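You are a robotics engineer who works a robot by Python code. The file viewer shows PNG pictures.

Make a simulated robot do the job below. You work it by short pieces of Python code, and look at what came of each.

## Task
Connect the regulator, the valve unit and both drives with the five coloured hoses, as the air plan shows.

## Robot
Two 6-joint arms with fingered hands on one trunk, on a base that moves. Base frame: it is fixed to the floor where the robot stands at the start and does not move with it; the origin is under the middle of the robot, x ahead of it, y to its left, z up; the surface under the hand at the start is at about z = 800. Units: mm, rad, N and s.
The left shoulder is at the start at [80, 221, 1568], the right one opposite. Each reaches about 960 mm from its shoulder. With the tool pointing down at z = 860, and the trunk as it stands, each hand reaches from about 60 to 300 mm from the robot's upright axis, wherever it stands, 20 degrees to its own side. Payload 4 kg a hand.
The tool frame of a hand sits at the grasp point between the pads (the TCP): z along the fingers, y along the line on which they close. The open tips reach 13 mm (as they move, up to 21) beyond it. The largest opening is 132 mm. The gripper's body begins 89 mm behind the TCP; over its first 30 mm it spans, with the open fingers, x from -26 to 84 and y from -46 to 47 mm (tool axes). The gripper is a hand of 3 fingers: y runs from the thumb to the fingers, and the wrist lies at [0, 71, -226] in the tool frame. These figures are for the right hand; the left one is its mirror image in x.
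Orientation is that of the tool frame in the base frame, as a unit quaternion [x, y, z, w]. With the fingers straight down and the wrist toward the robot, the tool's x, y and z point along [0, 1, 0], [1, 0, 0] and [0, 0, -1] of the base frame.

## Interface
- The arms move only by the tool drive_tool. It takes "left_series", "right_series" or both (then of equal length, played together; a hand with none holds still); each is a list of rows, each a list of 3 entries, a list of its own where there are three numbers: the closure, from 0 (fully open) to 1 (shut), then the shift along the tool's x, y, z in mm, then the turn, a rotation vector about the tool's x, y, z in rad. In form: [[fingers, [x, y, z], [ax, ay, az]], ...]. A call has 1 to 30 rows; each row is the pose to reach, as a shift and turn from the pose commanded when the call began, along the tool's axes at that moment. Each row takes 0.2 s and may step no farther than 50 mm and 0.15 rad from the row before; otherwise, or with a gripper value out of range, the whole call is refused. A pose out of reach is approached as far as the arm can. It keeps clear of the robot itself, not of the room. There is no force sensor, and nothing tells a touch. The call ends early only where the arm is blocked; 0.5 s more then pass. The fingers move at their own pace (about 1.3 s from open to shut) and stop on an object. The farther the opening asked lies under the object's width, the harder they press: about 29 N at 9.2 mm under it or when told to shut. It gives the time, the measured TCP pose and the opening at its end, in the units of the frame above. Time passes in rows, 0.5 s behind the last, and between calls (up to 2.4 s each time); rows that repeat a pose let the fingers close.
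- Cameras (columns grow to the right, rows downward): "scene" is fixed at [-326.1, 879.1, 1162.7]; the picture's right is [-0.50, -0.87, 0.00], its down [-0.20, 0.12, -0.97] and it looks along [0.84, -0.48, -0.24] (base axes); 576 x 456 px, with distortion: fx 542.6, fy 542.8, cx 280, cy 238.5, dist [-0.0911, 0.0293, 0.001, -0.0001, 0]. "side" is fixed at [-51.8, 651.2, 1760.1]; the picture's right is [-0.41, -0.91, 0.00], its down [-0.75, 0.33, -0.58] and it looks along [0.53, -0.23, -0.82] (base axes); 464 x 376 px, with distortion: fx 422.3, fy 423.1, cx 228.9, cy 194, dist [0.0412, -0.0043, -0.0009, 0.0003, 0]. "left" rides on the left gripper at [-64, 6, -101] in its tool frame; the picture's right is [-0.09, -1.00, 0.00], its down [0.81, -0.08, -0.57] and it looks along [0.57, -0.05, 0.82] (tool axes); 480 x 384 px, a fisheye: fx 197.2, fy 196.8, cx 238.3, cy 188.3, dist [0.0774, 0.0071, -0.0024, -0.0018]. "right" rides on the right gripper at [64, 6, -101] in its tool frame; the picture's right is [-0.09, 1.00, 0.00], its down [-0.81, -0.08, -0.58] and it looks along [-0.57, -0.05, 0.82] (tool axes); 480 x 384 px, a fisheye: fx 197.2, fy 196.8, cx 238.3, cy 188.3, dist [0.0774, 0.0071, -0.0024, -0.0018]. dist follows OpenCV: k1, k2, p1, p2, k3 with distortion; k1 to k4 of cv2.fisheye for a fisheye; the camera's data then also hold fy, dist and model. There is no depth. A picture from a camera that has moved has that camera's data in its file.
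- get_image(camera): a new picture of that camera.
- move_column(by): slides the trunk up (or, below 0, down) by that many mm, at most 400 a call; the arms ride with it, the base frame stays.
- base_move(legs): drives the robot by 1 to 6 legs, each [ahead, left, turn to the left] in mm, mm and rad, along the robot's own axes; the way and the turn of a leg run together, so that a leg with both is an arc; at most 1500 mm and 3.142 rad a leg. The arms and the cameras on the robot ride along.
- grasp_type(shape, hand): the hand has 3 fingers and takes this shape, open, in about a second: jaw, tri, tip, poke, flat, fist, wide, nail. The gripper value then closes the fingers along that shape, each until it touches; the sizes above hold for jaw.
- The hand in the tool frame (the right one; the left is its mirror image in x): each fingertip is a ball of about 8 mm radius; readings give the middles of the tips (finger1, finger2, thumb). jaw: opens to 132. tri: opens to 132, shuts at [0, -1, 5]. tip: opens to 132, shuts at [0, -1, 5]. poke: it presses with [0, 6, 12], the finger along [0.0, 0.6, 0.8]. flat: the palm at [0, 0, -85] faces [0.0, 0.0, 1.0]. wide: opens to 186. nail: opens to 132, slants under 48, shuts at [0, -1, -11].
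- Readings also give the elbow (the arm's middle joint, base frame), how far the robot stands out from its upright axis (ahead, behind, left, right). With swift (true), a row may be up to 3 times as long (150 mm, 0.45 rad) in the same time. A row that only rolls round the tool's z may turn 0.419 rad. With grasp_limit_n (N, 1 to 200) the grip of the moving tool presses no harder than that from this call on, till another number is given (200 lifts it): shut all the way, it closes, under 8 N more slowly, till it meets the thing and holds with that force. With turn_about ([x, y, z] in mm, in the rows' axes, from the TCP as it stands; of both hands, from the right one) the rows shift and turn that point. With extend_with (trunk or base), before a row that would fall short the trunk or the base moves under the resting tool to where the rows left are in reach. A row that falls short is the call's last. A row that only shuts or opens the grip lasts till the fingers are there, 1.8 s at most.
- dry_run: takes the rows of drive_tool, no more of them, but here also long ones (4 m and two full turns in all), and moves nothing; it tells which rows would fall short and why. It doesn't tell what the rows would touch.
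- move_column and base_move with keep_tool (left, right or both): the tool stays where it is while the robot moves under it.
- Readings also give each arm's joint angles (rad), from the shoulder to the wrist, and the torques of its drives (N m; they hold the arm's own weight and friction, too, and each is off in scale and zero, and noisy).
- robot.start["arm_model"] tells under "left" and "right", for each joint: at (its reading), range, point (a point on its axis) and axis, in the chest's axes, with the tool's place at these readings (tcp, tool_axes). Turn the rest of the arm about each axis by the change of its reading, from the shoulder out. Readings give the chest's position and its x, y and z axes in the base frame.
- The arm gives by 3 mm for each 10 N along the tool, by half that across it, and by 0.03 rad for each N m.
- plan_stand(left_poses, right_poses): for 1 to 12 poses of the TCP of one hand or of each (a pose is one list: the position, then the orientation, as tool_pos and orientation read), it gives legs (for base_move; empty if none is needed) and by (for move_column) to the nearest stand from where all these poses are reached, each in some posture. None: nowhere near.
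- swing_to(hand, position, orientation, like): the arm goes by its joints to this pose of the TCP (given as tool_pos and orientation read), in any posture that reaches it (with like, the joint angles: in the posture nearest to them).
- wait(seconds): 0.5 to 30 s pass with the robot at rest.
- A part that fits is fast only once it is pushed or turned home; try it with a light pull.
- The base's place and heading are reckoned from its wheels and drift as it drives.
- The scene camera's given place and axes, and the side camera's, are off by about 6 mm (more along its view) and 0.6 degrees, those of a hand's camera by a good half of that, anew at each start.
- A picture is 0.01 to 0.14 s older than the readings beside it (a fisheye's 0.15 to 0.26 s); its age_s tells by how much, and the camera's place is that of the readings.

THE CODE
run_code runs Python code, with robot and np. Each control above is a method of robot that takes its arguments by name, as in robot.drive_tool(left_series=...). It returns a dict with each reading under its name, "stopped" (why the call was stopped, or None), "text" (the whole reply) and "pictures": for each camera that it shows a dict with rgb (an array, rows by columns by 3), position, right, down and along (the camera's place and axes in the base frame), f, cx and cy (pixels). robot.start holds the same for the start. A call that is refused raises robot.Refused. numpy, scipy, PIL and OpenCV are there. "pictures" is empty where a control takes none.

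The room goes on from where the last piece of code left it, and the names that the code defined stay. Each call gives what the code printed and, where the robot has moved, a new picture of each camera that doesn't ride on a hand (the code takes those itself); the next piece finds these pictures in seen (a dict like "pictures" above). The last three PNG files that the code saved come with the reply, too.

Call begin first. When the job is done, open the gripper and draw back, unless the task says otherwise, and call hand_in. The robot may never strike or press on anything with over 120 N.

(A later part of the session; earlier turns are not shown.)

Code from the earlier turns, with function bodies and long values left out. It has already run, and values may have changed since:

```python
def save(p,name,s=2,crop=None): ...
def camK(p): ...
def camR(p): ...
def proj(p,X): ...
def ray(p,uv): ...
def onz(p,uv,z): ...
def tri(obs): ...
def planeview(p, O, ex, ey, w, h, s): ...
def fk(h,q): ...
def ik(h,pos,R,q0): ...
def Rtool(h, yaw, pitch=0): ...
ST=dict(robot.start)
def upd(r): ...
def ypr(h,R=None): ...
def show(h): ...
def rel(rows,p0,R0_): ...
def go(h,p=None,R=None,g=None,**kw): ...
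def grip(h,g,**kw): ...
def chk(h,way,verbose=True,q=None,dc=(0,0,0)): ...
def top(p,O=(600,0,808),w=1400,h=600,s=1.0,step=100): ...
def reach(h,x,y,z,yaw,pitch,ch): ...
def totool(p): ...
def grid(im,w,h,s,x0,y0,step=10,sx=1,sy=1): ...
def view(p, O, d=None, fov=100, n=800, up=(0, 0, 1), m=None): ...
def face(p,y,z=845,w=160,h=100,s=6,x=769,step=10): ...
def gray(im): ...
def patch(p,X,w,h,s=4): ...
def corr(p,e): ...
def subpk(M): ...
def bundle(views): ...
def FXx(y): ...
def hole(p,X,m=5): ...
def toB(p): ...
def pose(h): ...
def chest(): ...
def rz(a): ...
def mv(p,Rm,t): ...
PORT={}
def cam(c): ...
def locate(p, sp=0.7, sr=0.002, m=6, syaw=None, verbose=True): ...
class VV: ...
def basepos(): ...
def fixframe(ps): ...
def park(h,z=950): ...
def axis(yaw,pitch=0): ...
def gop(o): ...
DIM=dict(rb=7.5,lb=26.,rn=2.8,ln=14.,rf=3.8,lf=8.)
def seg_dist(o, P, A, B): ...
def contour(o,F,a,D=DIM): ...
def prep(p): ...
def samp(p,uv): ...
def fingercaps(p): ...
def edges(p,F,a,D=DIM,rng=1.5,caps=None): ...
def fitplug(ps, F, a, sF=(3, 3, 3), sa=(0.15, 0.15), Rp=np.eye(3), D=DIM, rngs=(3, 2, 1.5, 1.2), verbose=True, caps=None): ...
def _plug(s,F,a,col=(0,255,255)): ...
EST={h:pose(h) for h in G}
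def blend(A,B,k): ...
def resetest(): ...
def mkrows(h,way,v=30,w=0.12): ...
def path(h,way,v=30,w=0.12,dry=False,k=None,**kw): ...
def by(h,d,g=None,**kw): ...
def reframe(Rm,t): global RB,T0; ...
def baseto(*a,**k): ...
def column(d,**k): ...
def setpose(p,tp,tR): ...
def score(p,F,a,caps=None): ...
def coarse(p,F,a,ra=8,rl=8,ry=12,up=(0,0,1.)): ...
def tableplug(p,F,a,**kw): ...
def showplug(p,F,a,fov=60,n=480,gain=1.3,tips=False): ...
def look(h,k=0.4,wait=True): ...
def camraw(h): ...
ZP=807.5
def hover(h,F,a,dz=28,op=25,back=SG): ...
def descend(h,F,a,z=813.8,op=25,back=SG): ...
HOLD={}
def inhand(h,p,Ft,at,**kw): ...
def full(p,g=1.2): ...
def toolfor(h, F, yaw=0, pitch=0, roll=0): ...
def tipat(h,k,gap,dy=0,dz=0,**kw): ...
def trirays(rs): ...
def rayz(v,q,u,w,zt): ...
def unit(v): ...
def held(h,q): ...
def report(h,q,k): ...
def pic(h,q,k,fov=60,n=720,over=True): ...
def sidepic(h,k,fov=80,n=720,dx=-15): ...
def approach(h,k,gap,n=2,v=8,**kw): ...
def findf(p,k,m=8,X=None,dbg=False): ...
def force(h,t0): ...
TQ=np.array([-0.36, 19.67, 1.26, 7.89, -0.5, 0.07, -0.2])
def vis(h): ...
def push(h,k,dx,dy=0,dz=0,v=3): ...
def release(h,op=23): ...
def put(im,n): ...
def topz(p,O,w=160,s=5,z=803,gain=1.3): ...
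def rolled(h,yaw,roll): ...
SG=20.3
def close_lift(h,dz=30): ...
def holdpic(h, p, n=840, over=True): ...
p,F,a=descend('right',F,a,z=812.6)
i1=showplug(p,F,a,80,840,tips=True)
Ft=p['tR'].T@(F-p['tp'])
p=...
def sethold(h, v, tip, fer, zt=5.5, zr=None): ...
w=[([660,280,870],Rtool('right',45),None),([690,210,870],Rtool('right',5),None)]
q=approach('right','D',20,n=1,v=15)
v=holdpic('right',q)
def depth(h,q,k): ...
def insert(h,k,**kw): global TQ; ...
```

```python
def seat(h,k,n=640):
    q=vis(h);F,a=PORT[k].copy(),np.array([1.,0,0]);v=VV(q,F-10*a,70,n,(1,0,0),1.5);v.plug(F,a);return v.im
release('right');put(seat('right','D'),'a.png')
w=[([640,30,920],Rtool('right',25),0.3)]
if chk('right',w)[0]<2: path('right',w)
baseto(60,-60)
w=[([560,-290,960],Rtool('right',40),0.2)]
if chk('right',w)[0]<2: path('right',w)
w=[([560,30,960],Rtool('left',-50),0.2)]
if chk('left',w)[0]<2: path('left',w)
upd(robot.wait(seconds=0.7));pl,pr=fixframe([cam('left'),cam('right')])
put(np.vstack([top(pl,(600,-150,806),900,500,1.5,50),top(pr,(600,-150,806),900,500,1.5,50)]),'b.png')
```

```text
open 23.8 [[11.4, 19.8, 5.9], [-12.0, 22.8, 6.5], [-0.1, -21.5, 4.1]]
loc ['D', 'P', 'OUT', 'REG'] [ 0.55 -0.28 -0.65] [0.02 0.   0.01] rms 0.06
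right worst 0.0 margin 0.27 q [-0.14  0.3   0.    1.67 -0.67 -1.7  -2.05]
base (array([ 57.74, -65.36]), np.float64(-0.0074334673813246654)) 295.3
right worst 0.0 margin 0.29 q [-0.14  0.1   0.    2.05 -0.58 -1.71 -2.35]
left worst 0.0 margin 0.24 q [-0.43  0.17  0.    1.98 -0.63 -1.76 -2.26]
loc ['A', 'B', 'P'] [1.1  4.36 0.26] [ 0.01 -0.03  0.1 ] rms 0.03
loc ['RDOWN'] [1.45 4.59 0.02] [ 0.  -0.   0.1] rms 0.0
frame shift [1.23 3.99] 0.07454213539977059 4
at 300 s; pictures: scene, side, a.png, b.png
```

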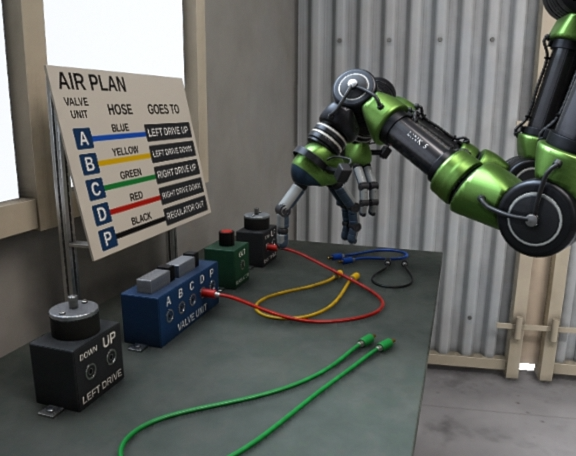

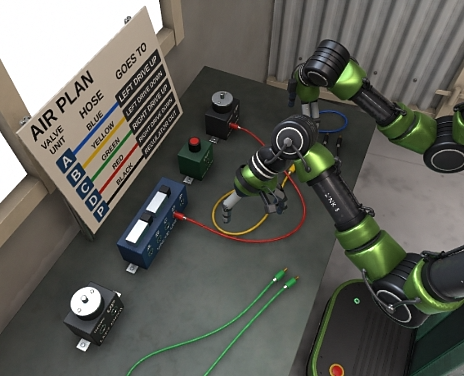

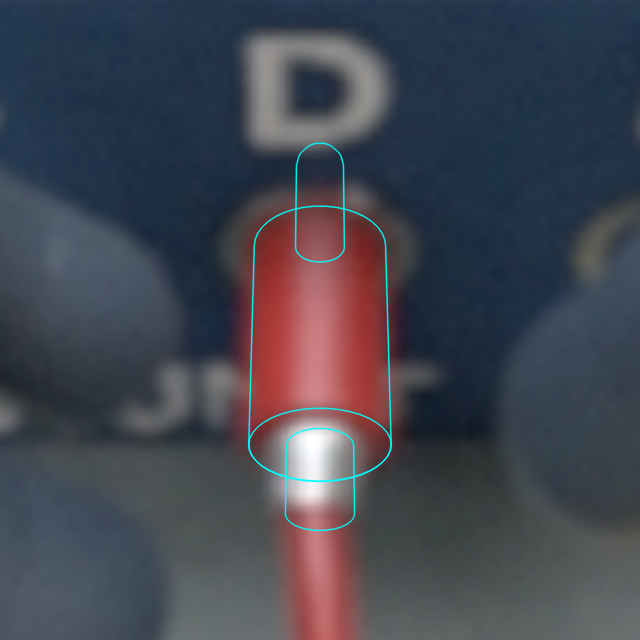

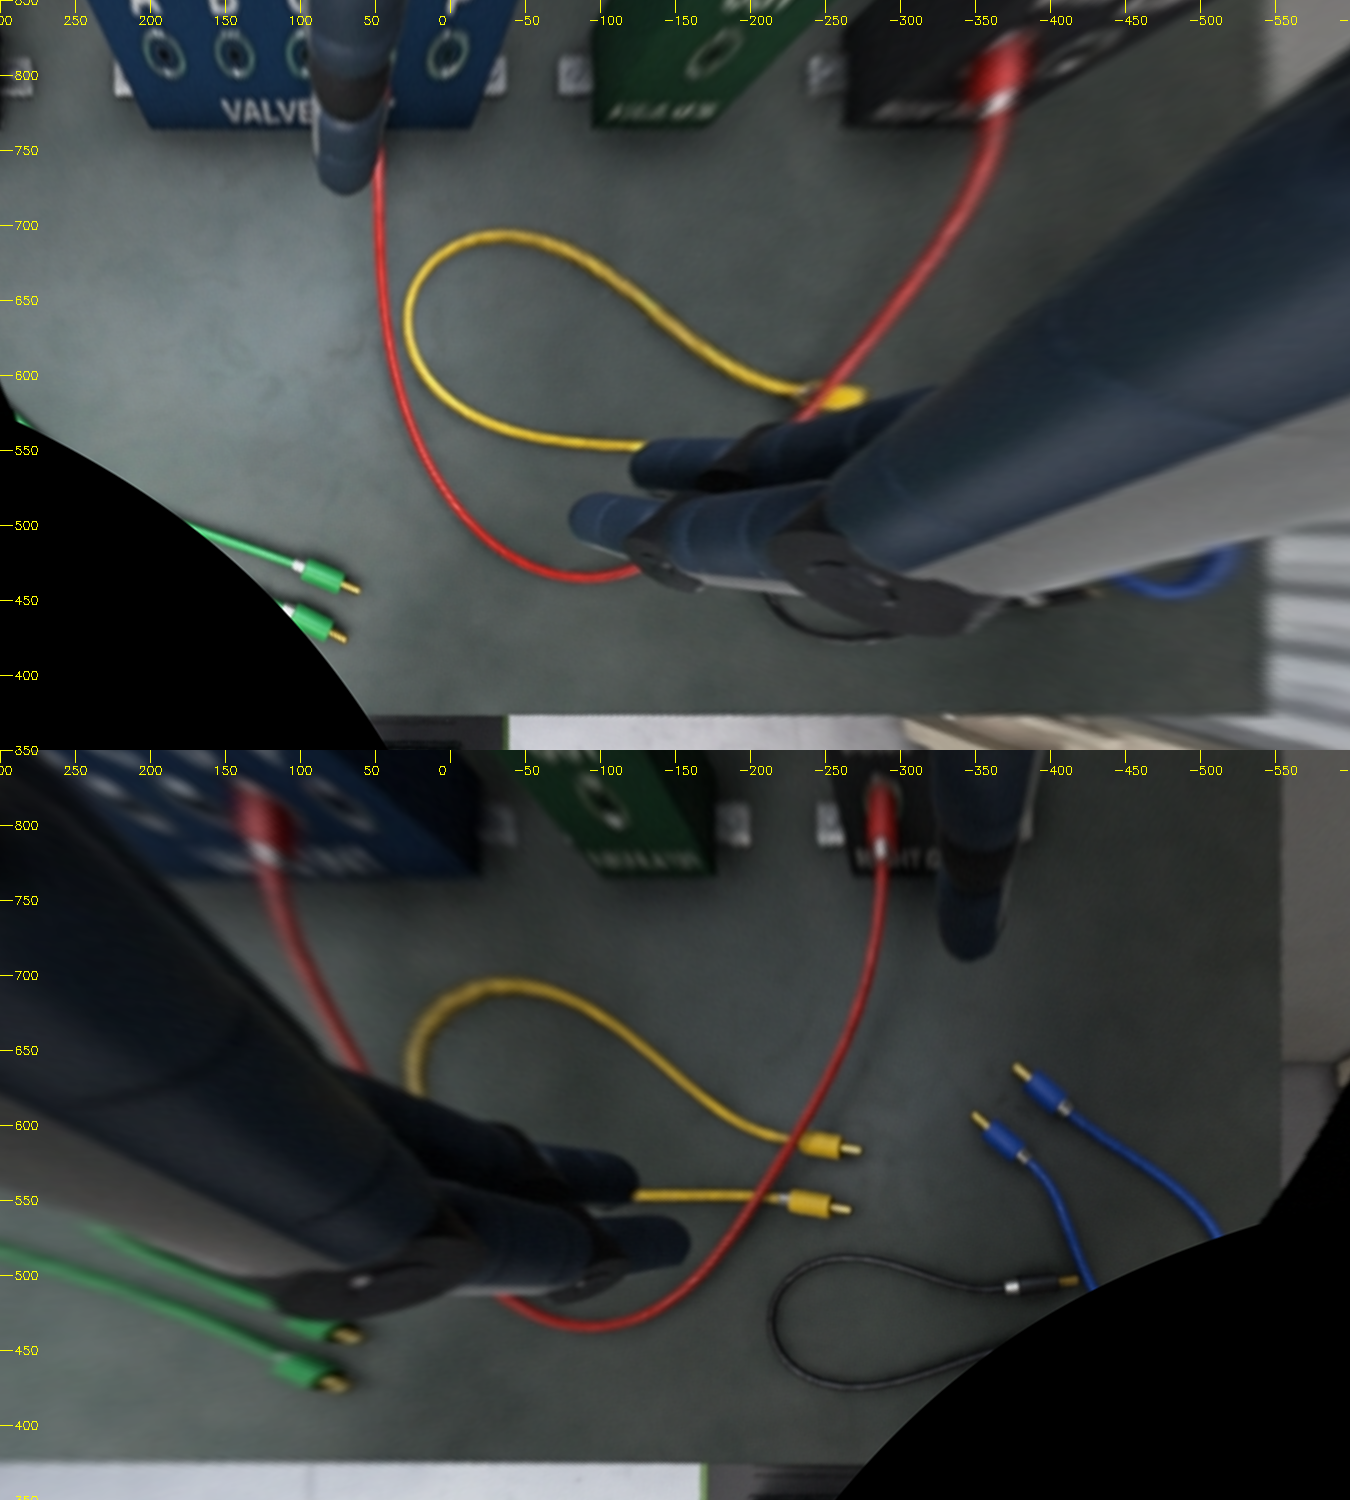

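```python
scB=toB(seen['scene']);print('wall foot',onz(scB,(500,372),0),onz(scB,(430,363),0),onz(scB,(575,380),0))
park('right',960)
baseto(60,-290)
w=[([545,-215,900],Rtool('left',-90),gop(25))]
if chk('left',w)[0]<2: path('left',w)
upd(robot.wait(seconds=0.7));fixframe([cam('left')])
p,F,a=hover('left',np.array([545,-253,ZP]),axis(-97),dz=45)
put(np.hstack([showplug(p,F,a,130,800),topz(p,(560,-230))]),'a.png')
```

```text
wall foot [  101.89 -1539.06     0.  ] [  415.67 -1536.25     0.  ] [ -219.39 -1556.08     0.  ]
right worst 0.0 margin 0.22 q [ 0.25 -0.16  0.    2.34 -0.34 -1.56 -2.71]
base (array([  60.75, -290.62]), np.float64(0.0018675383128687884)) 303.8
left worst 0.0 margin 0.23 q [-0.4  -0.    0.    2.   -0.26 -1.35 -2.77]
loc ['REG', 'RDOWN', 'RUP'] [-0.15  1.98  0.84] [-0.08 -0.08  0.34] rms 0.03
frame shift [0.52 0.38] 0.24082963548731703 3
left worst 0.0 margin 0.17 q [-0.43 -0.01  0.    1.86 -0.21 -1.18 -2.83]
plug F [ 545.24 -254.53  807.59] yaw -99.9 pitch 0.3 n 58 med 0.16
at 308 s; pictures: scene, side, a.png
```

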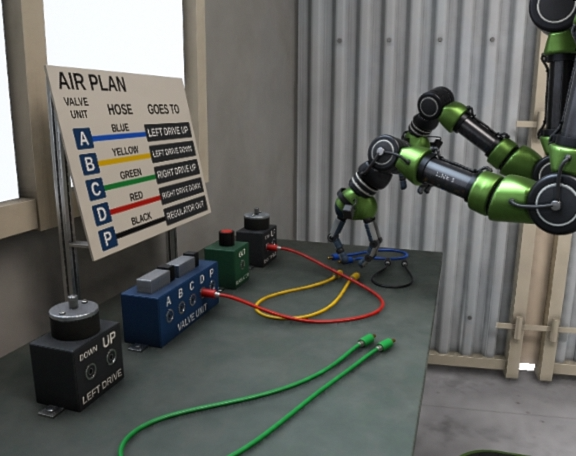

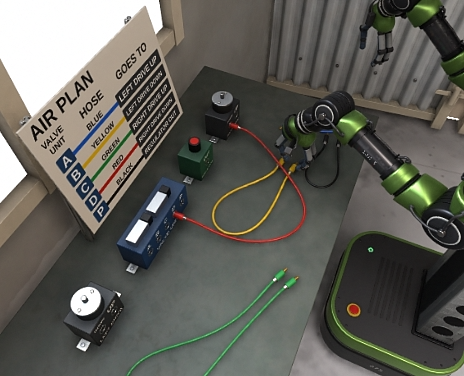

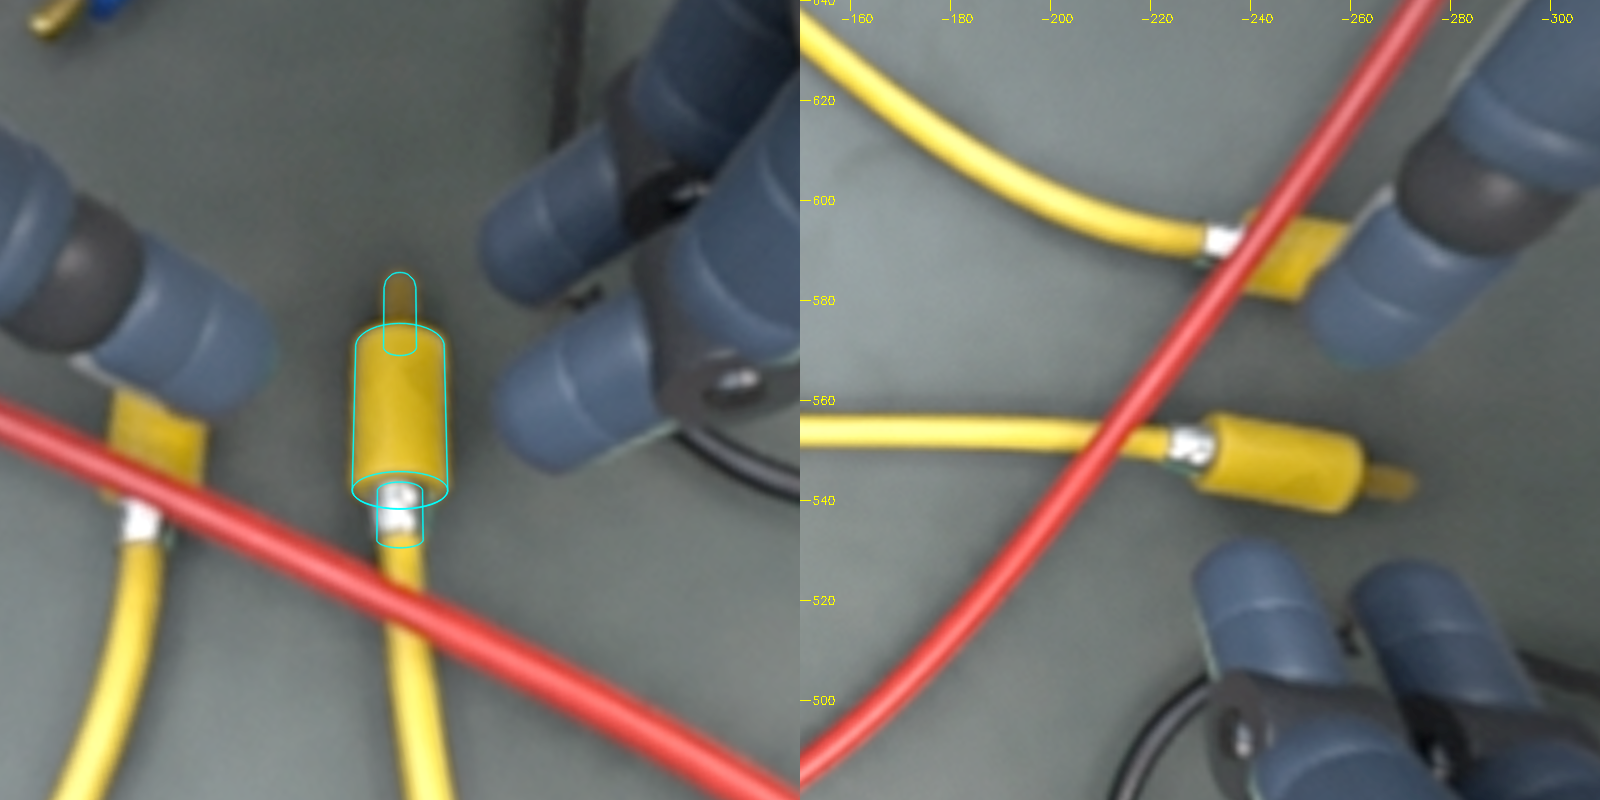

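```python
def pick(h,F,a,lift=30,z=812.6,op=25):
    s=-1 if h=='right' else 1
    p,F,a=hover(h,F,a,dz=24,op=op)
    p,F,a=descend(h,F,a,z=z,op=op)
    for i in range(2):
        Ft=p['tR'].T@(F-p['tp'])
        if abs(s*Ft[0]-SG)<1.0 and abs(Ft[1])<1.5: break
        a[2]=0;P=F-SG*unit(a);go(h,[P[0],P[1],EST[h][0][2]],None,v=4);p=look(h);F,a=tableplug(p,F,a,ra=3,rl=3,ry=4)
        print('in tool',p['tR'].T@(F-p['tp']))
    i1=showplug(p,F,a,80,840,tips=True);Ft=p['tR'].T@(F-p['tp'])
    if abs(s*Ft[0]-SG)<1.5 and abs(Ft[1])<2:
        p=close_lift(h,lift);v=holdpic(h,p);put(np.hstack([i1,v.im]),'a.png');return v
    put(i1,'a.png');print('NOT CLOSED')
grip('left',gop(24),grasp_limit_n=200)
v=pick('left',F,a,lift=10,op=24)
```

```text
left worst 0.0 margin 0.13 q [-0.42 -0.02  0.    1.81 -0.17 -1.11 -2.88]
plug F [ 544.7  -254.92  808.01] yaw -99.6 pitch 2.0 n 57 med 0.18
plug F [ 545.07 -252.81  808.14] yaw -99.9 pitch 0.5 n 56 med 0.18
left t 311.3 pos [ 548.45 -234.16  814.4 ] ypr [-99.9    0.16  -0.04] open 23.5 q [-0.43 -0.03  0.    1.76 -0.18 -1.05 -2.85]
in tool [18.52  0.25  5.49] [ 1.    0.   -0.01] tips [[-11.9, 19.6, 5.3], [12.4, 20.0, 6.0], [0.1, -20.9, 4.1]]
plug F [ 545.09 -253.22  808.37] yaw -99.6 pitch 0.9 n 55 med 0.17
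in tool [19.99  0.24  6.01]
open 8.8 tips [[-11.5, 11.1, 4.9], [12.4, 12.7, 5.1], [-0.2, -11.7, 3.0]]
at 315 s; pictures: scene, side, a.png
```

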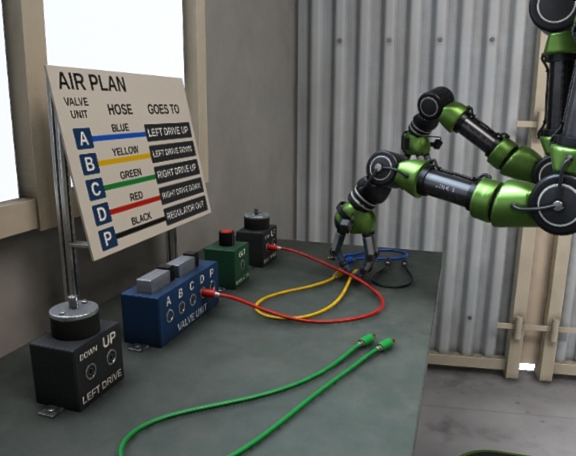

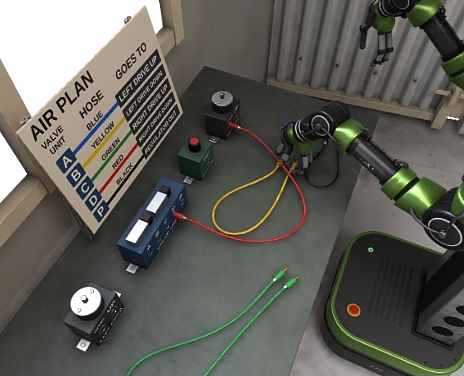

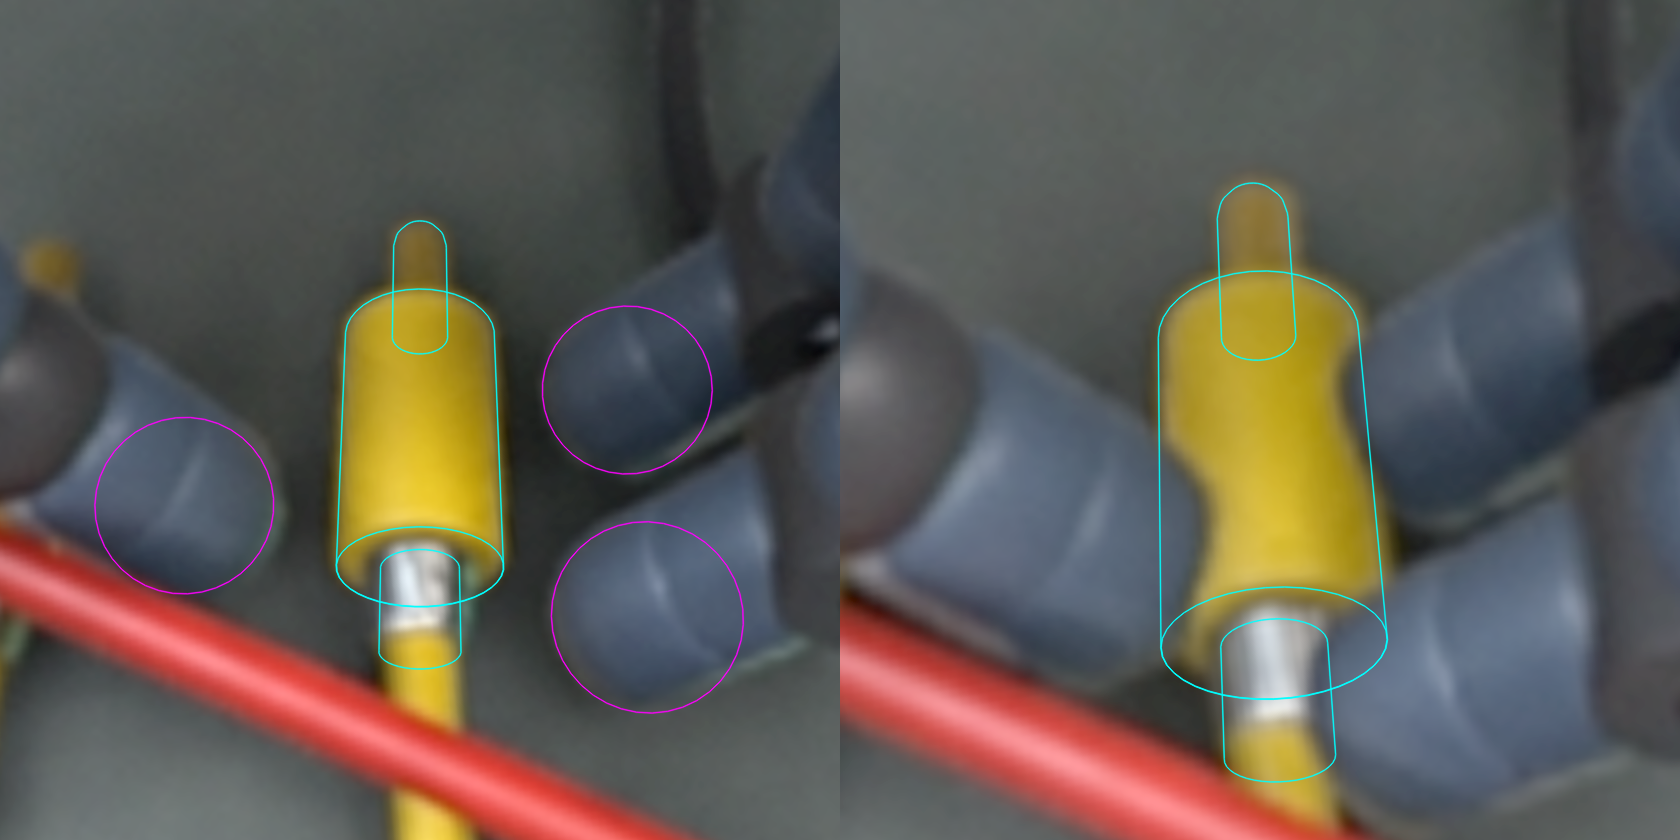

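```python
w=[([545,-330,850],Rtool('left',-90),None),([540,-440,930],Rtool('left',-90),None)]
if chk('left',w)[0]<2: path('left',w,v=15)
baseto(60,-380)
show('left')
```

```text
left worst 0.0 margin 0.28 q [-0.85  0.36  0.    1.62 -0.5  -1.48 -2.38]
base (array([  58.13, -385.01]), np.float64(-0.0019291916114997365)) 320.6
left t 320.6 pos [ 538.66 -533.64  930.6 ] ypr [-90.    -0.06  -0.15] open 8.8 q [-0.85  0.35  0.    1.62 -0.51 -1.47 -2.37]
at 321 s; pictures: scene, side
```

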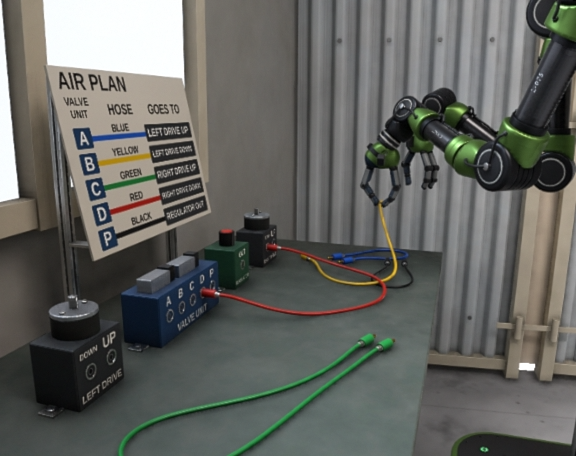

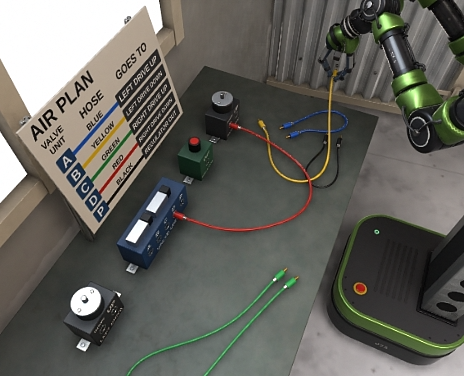

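```python
baseto(60,-460)
column(170)
show('left')
```

```text
base (array([  66.09, -454.56]), np.float64(-0.0009291916114997356)) 322.5
chest [  65.34 -457.09 1568.9 ]
left t 325.3 pos [ 539.02 -607.19 1098.9 ] ypr [-90.    -0.16  -0.2 ] open 8.8 q [-0.85  0.35  0.    1.62 -0.51 -1.48 -2.37]
at 325 s; pictures: scene, side
```

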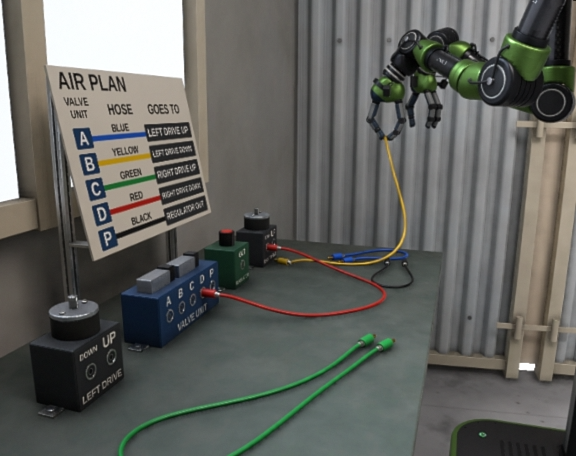

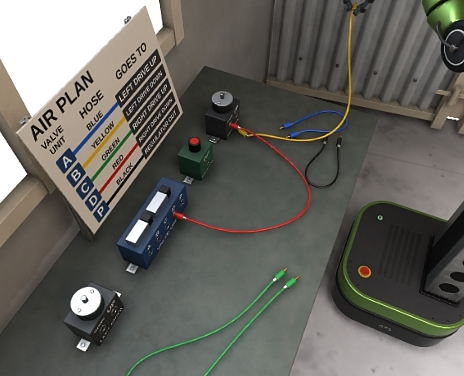

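```python
for z,pt,yaw,y in((1300,0,-90,-480),(1350,30,-80,-480),(1450,45,-70,-460),(1470,60,-70,-460),(1470,60,-60,-420)):
    print(z,pt,yaw,end=' ');chk('left',[([540,-560,1200],Rtool('left',-88,pt/3),None),([540,y,z],Rtool('left',yaw,pt),None)])
```

```text
1300 0 -90 left worst 0.0 margin 0.02 q [-0.64  0.48  0.    2.14 -0.43 -1.99 -2.81]
1350 30 -80 left worst 0.0 margin 0.06 q [-0.43  0.42  0.    2.36 -0.05 -1.94 -2.38]
1450 45 -70 left worst 10.8 margin 0.0 q [-0.32  0.53  0.    2.52  0.04 -2.01 -2.13]
1470 60 -70 left worst 2.4 margin 0.0 q [-0.23  0.47  0.    2.57  0.22 -1.87 -1.95]
1470 60 -60 left worst 23.7 margin 0.0 q [-0.17  0.52  0.    2.57  0.16 -1.97 -1.93]
at 325 s; pictures: none, as the robot has not moved
```

```python
w=[([550,-560,1200],Rtool('left',-88,20),None),([575,-490,1410],Rtool('left',-80,52),None)]
if chk('left',w)[0]<2: path('left',w,v=20)
upd(robot.wait(seconds=1));show('left')
```

```text
left worst 0.0 margin 0.21 q [-0.26  0.44  0.    2.35  0.28 -1.73 -2.14]
left t 330.9 pos [ 574.91 -489.77 1411.3 ] ypr [-80.05  52.06   0.18] open 8.8 q [-0.27  0.42  0.    2.37  0.28 -1.72 -2.14]
at 331 s; pictures: scene, side
```

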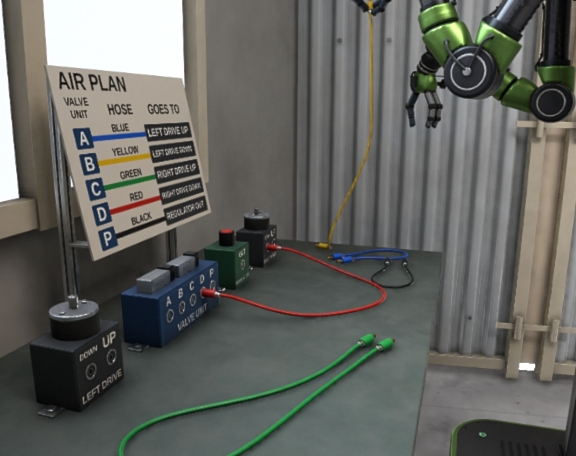

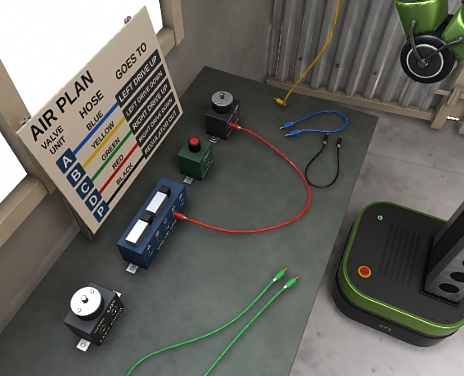

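```python
def fx(sc_uv,sd_uv,pics=None):
    pics=pics or seen
    return tri([(toB(pics['scene']),sc_uv),(toB(pics['side']),sd_uv)])
print(fx((322,245),(279,102)))
w=[([600,-490,1480],Rtool('left',-78,62),None)]
if chk('left',w)[0]<2: path('left',w,v=10)
upd(robot.wait(seconds=2));show('left')
```

```text
(array([ 684.81, -488.72,  802.42]), [array([0.7, 0. ]), array([-0.6, -0.1])])
left worst 0.0 margin 0.23 q [-0.21  0.56  0.    2.32  0.37 -1.7  -2.  ]
left t 337.0 pos [ 598.96 -487.9  1479.7 ] ypr [-78.45  62.16   0.35] open 9.1 q [-0.21  0.54  0.    2.34  0.37 -1.69 -2.  ]
at 337 s; pictures: scene, side
```

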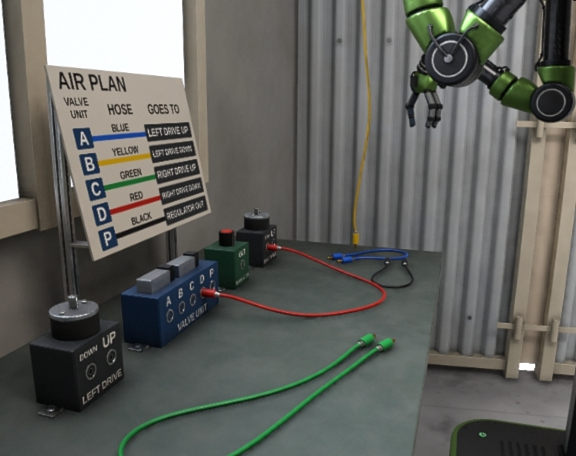

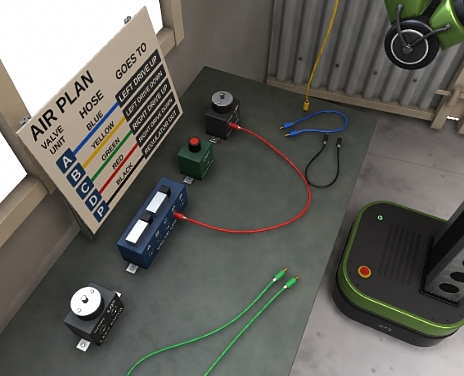

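```python
print(fx((355,240),(306,104)))
w=[([610,-490,1530],Rtool('left',-70,66),None)]
if chk('left',w)[0]<2:
    path('left',w,v=10)
    for y in(-160,150): baseto(60,y)
    upd(robot.wait(seconds=3));show('left')
W=[([660,150,1520],Rtool('left',-50,64),None),([680,170,1500],Rtool('left',-35,62),None),([675,170,1440],Rtool('left',-35,58),None),([570,175,1330],Rtool('left',-35,50),None),([500,240,1200],Rtool('left',-30,35),None),([490,340,1080],Rtool('left',-20,20),None),([560,385,960],Rtool('left',0,8),None)]
for i in range(len(W)): chk('left',W[:i+1])
```

```text
(array([ 597.28, -495.69,  821.69]), [array([0.6, 0. ]), array([-0.5, -0.1])])
left worst 0.0 margin 0.22 q [-0.25  0.65  0.    2.35  0.23 -1.75 -1.88]
base (array([  55.42, -159.52]), np.float64(-0.00592919161149974)) 341.5
base (array([ 63.25, 143.8 ]), np.float64(0.003070808388500268)) 343.9
left t 346.9 pos [ 606.37  112.93 1529.9 ] ypr [-69.83  65.92  -0.12] open 9.0 q [-0.25  0.64  0.    2.37  0.22 -1.75 -1.88]
left worst 0.0 margin 0.23 q [-0.3   0.65  0.    2.32 -0.17 -1.74 -1.84]
left worst 0.0 margin 0.23 q [-0.39  0.63  0.    2.28 -0.51 -1.74 -1.78]
left worst 0.0 margin 0.23 q [-0.4   0.5   0.    2.28 -0.52 -1.68 -1.76]
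left worst 0.0 margin 0.08 q [-0.54  0.14  0.    2.49 -0.64 -1.69 -1.71]
left worst 0.0 margin 0.06 q [-0.52 -0.2   0.    2.49 -0.7  -1.65 -1.64]
left worst 0.0 margin 0.06 q [-0.25 -0.28  0.    2.25 -0.66 -1.56 -1.68]
left worst 0.0 margin 0.06 q [-0.13  0.03  0.    1.63 -0.71 -1.62 -1.44]
at 347 s; pictures: scene, side
```

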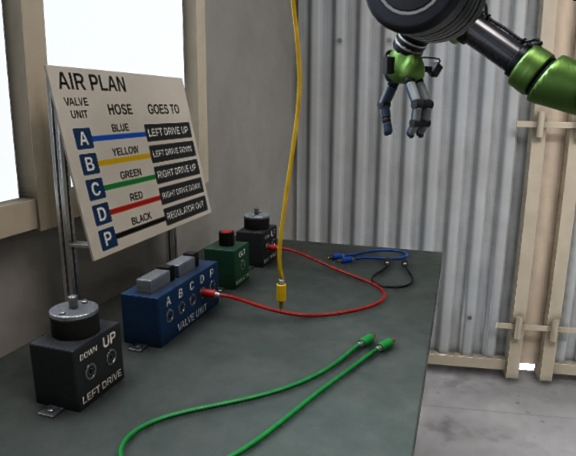

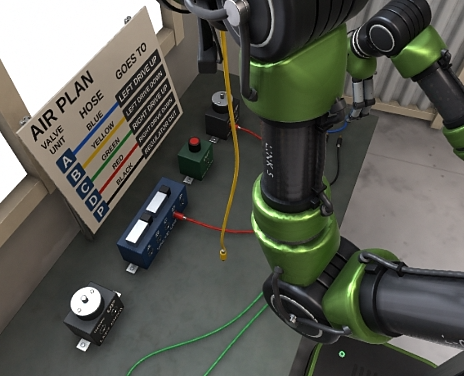

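```python
print(fx((281.5,292),(223.5,254)))
W=[([660,165,1520],Rtool('left',-50,64),None),([675,180,1500],Rtool('left',-35,62),None)]
path('left',W,v=10);upd(robot.wait(seconds=2))
W=[([660,180,1465],Rtool('left',-35,60),None),([600,182,1410],Rtool('left',-35,55),None),([550,195,1320],Rtool('left',-35,46),None),([510,250,1200],Rtool('left',-30,33),None)]
if chk('left',W)[0]<2: path('left',W,v=15)
show('left')
```

```text
(array([591.66, 124.84, 883.21]), [array([-0.1, -0. ]), array([0., 0.])])
left worst 0.0 margin 0.03 q [-0.46 -0.16  0.    2.47 -0.67 -1.67 -1.71]
left t 361.4 pos [ 510.45  252.93 1200.3 ] ypr [-30.13  33.25  -0.15] open 0.2 q [-0.46 -0.18  0.    2.47 -0.66 -1.65 -1.7 ]
at 361 s; pictures: scene, side
```

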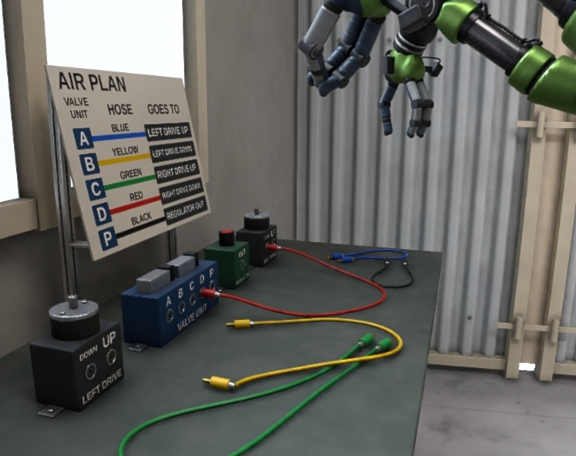

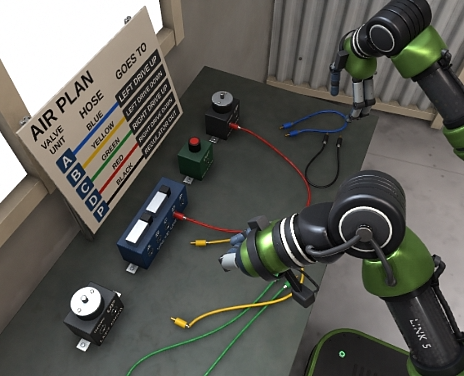

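```python
w=[([540,260,1130],Rtool('left',-35,10),0.2)]
if chk('left',w)[0]<2: path('left',w)
column(-170)
w=[([560,250,960],Rtool('left',-30,0),0.15)]
if chk('left',w)[0]<2: path('left',w)
upd(robot.wait(seconds=0.7));pl,=fixframe([cam('left')])
put(top(pl,(600,200,806),800,500,2,50),'a.png');put(full(pl),'b.png')
```

```text
left worst 0.0 margin 0.2 q [-0.41  0.05  0.    2.12 -0.66 -1.78 -1.99]
chest [  62.01  145.41 1397.5 ]
left worst 0.0 margin 0.07 q [-0.43  0.22  0.    1.92 -0.75 -1.94 -2.02]
no features
too few
Traceback (most recent call last):
  File "code57", line 7, in <module>
    upd(robot.wait(seconds=0.7));pl,=fixframe([cam('left')])
                                 ^^^
TypeError: cannot unpack non-iterable NoneType object
at 367 s; pictures: scene, side
```

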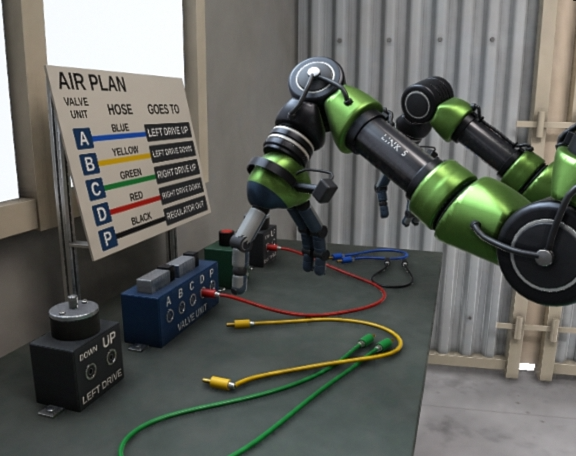

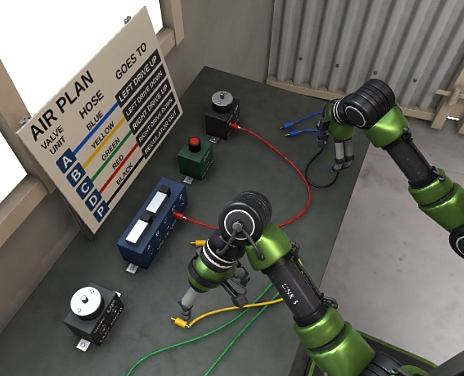

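```python
p0=look('left')
go('left',[650,240,900],Rtool('left',-10,0),0.3)
upd(robot.wait(seconds=0.7));r=fixframe([cam('left')])
pl=look('left')
put(np.vstack([top(p0,(600,200,806),800,500,1.6,50),top(pl,(600,200,806),800,500,1.6,50)]),'a.png')
```

```text
loc ['A', 'B', 'VAL', 'LUP'] [-1.93 -0.95  0.05] [-0.01  0.02  0.05] rms 0.05
frame shift [-1.86 -1.25] 0.03781964246914351 4
at 370 s; pictures: scene, side, a.png
```

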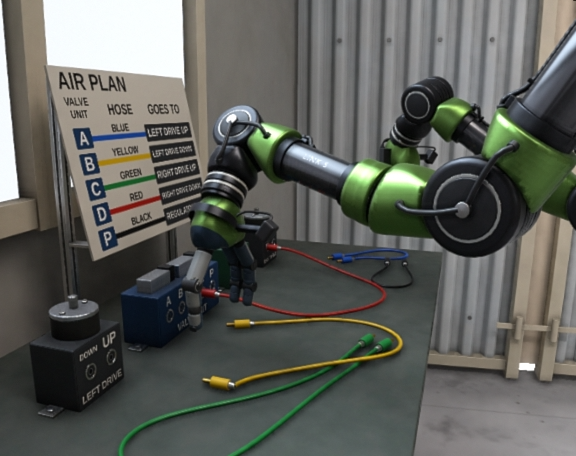

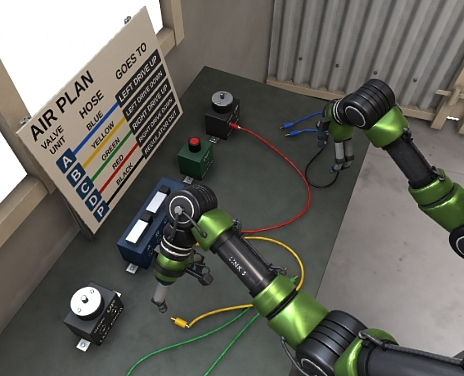

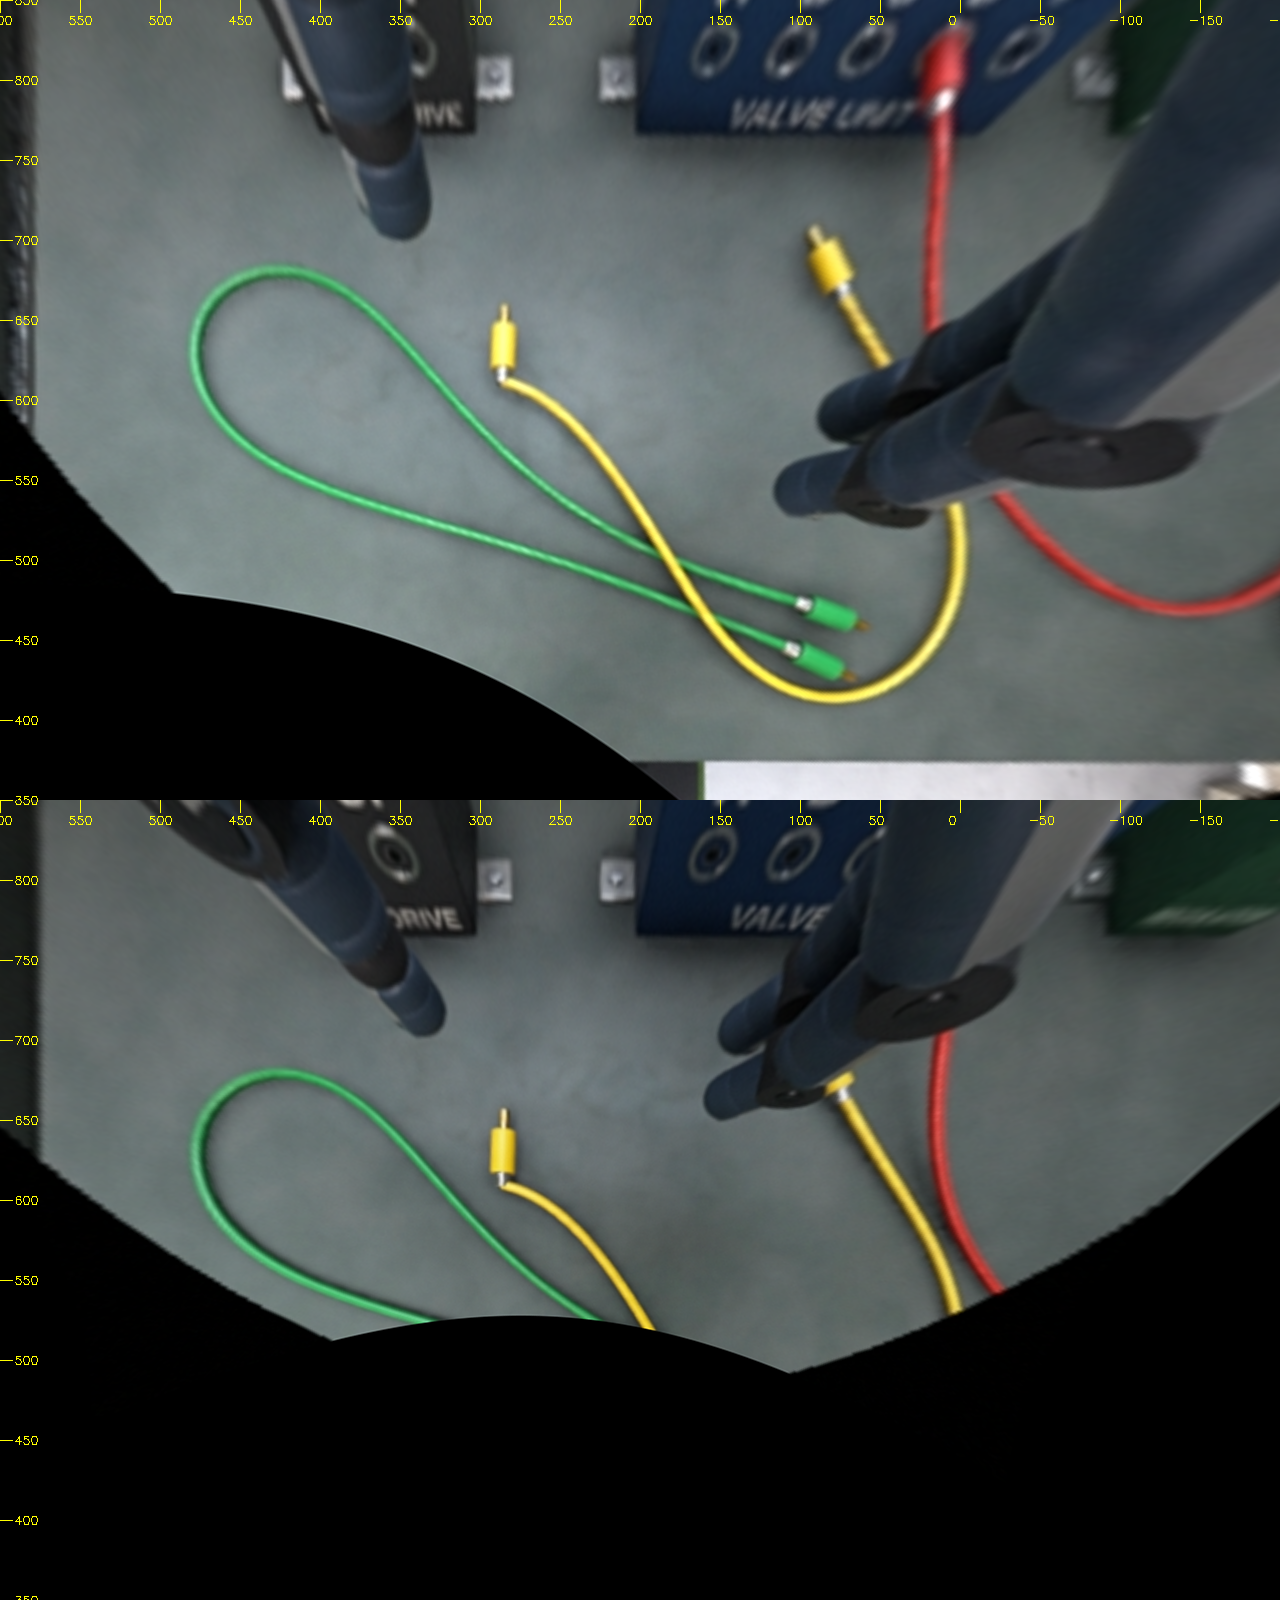

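```python
def park(h,z=950,y=340):
    b,a=basepos();s=1 if h=='left' else -1
    w=[(np.r_[EST[h][0][:2],max(EST[h][0][2],900)],None,None),(np.r_[b,0]+rz(a)@[400,s*y,z],Rtool(h,np.degrees(a)-s*45),0.5)]
    e,m,q=chk(h,w)
    if e<2: path(h,w)
park('left',y=280)
baseto(60,310)
w=[([620,70,920],Rtool('right',25),0.4),([660,90,890],Rtool('right',20),0.5)]
if chk('right',w)[0]<2: path('right',w)
upd(robot.wait(seconds=0.7));fixframe([cam('right')])
p,F,a=hover('right',np.array([695,86,ZP]),axis(22),dz=55)
put(np.hstack([showplug(p,F,a,130,800),topz(p,(680,70))]),'a.png')
```

```text
left worst 0.0 margin 0.11 q [ 0.03 -0.18  0.    2.34 -0.45 -1.61 -2.54]
base (array([ 57.18, 309.82]), np.float64(-0.0012691143284860873)) 374.9
right worst 0.0 margin 0.32 q [-0.13  0.36  0.    1.5  -0.68 -1.65 -1.92]
loc ['A', 'B', 'C', 'D', 'VAL', 'OUT', 'REG'] [0.3  0.47 0.21] [ 0.06 -0.    0.16] rms 0.04
frame shift [-0.25 -0.76] 0.13323058021497397 7
right worst 0.0 margin 0.46 q [-0.1   0.38  0.    1.38 -0.67 -1.54 -1.91]
plug F [692.06  90.44 807.5 ] yaw 28.3 pitch 0.0 n 44 med 0.23
at 380 s; pictures: scene, side, a.png
```

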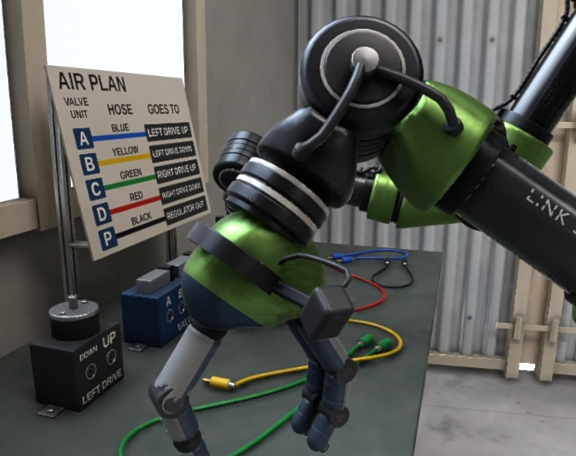

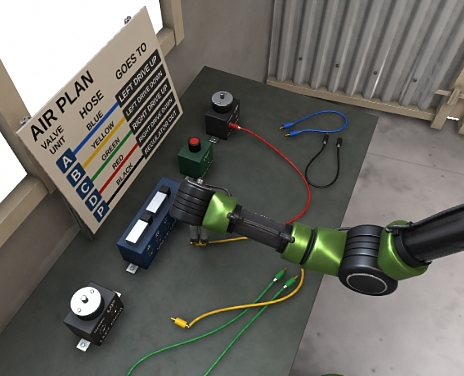

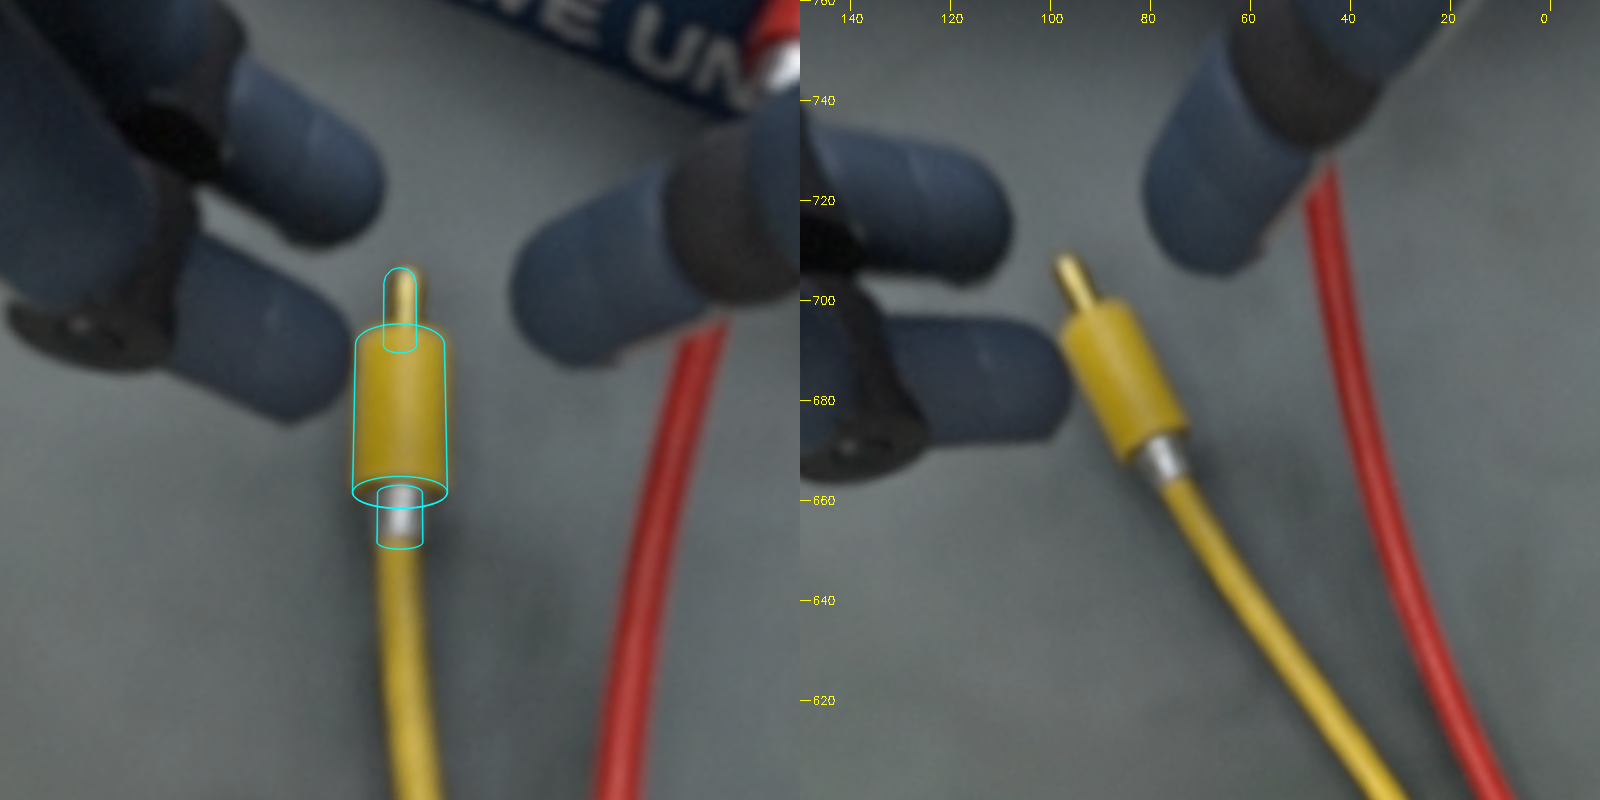

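```python
ROLL={'right':4,'left':-4}
def descend(h,F,a,z=812.6,op=25,back=None):
    yaw=np.degrees(np.arctan2(a[1],a[0]));P=F-SG*a
    path(h,[([P[0],P[1],828],rolled(h,yaw,ROLL[h]),gop(op)),([P[0],P[1],z],None,None)],v=6)
    p=look(h);F2,a2=tableplug(p,F,a,ra=3,rl=3,ry=4);show(h)
    print('in tool',p['tR'].T@(F2-p['tp']),p['tR'].T@a2,'tips',p['tips'].tolist())
    return p,F2,a2
v=pick('right',F,a,lift=12,z=812.0,op=23)
if v is not None:
    ims=[holdpic('right',look('right'),480).im]
    for i in range(3):
        upd(robot.wait(seconds=9.5));p=look('right');print(ST['right_opening'],ST['right_fingertips']);ims.append(holdpic('right',p,480).im)
    put(np.hstack(ims),'b.png')
```

```text
right worst 0.0 margin 0.59 q [-0.1   0.35  0.    1.34 -0.65 -1.42 -1.95]
plug F [692.04  90.31 807.49] yaw 23.6 pitch -0.0 n 49 med 0.32
plug F [691.03  91.53 807.45] yaw 27.6 pitch -0.1 n 51 med 0.34
right t 383.0 pos [673.31  80.67 816.1 ] ypr [23.68 -0.02  3.4 ] open 22.7 q [-0.08  0.37  0.    1.26 -0.6  -1.42 -1.87]
in tool [-20.05   1.76   6.74] [-1.    0.07  0.01] tips [[11.8, 20.3, 5.7], [-12.1, 19.7, 4.5], [-0.5, -19.5, 3.9]]
plug F [690.76  91.01 807.43] yaw 27.7 pitch -0.1 n 52 med 0.21
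in tool [-19.75   0.57   7.77]
open 9.4 tips [[11.6, 10.3, 4.8], [-11.3, 11.6, 4.8], [0.0, -12.2, 1.8]]
9.4 [[11.6, 10.3, 4.8], [-11.3, 11.6, 4.8], [0.0, -12.2, 1.8]]
9.4 [[11.6, 10.3, 4.8], [-11.3, 11.6, 4.8], [0.0, -12.2, 1.8]]
9.4 [[11.6, 10.3, 4.8], [-11.3, 11.6, 4.8], [0.0, -12.2, 1.8]]
at 417 s; pictures: scene, side, a.png, b.png
```

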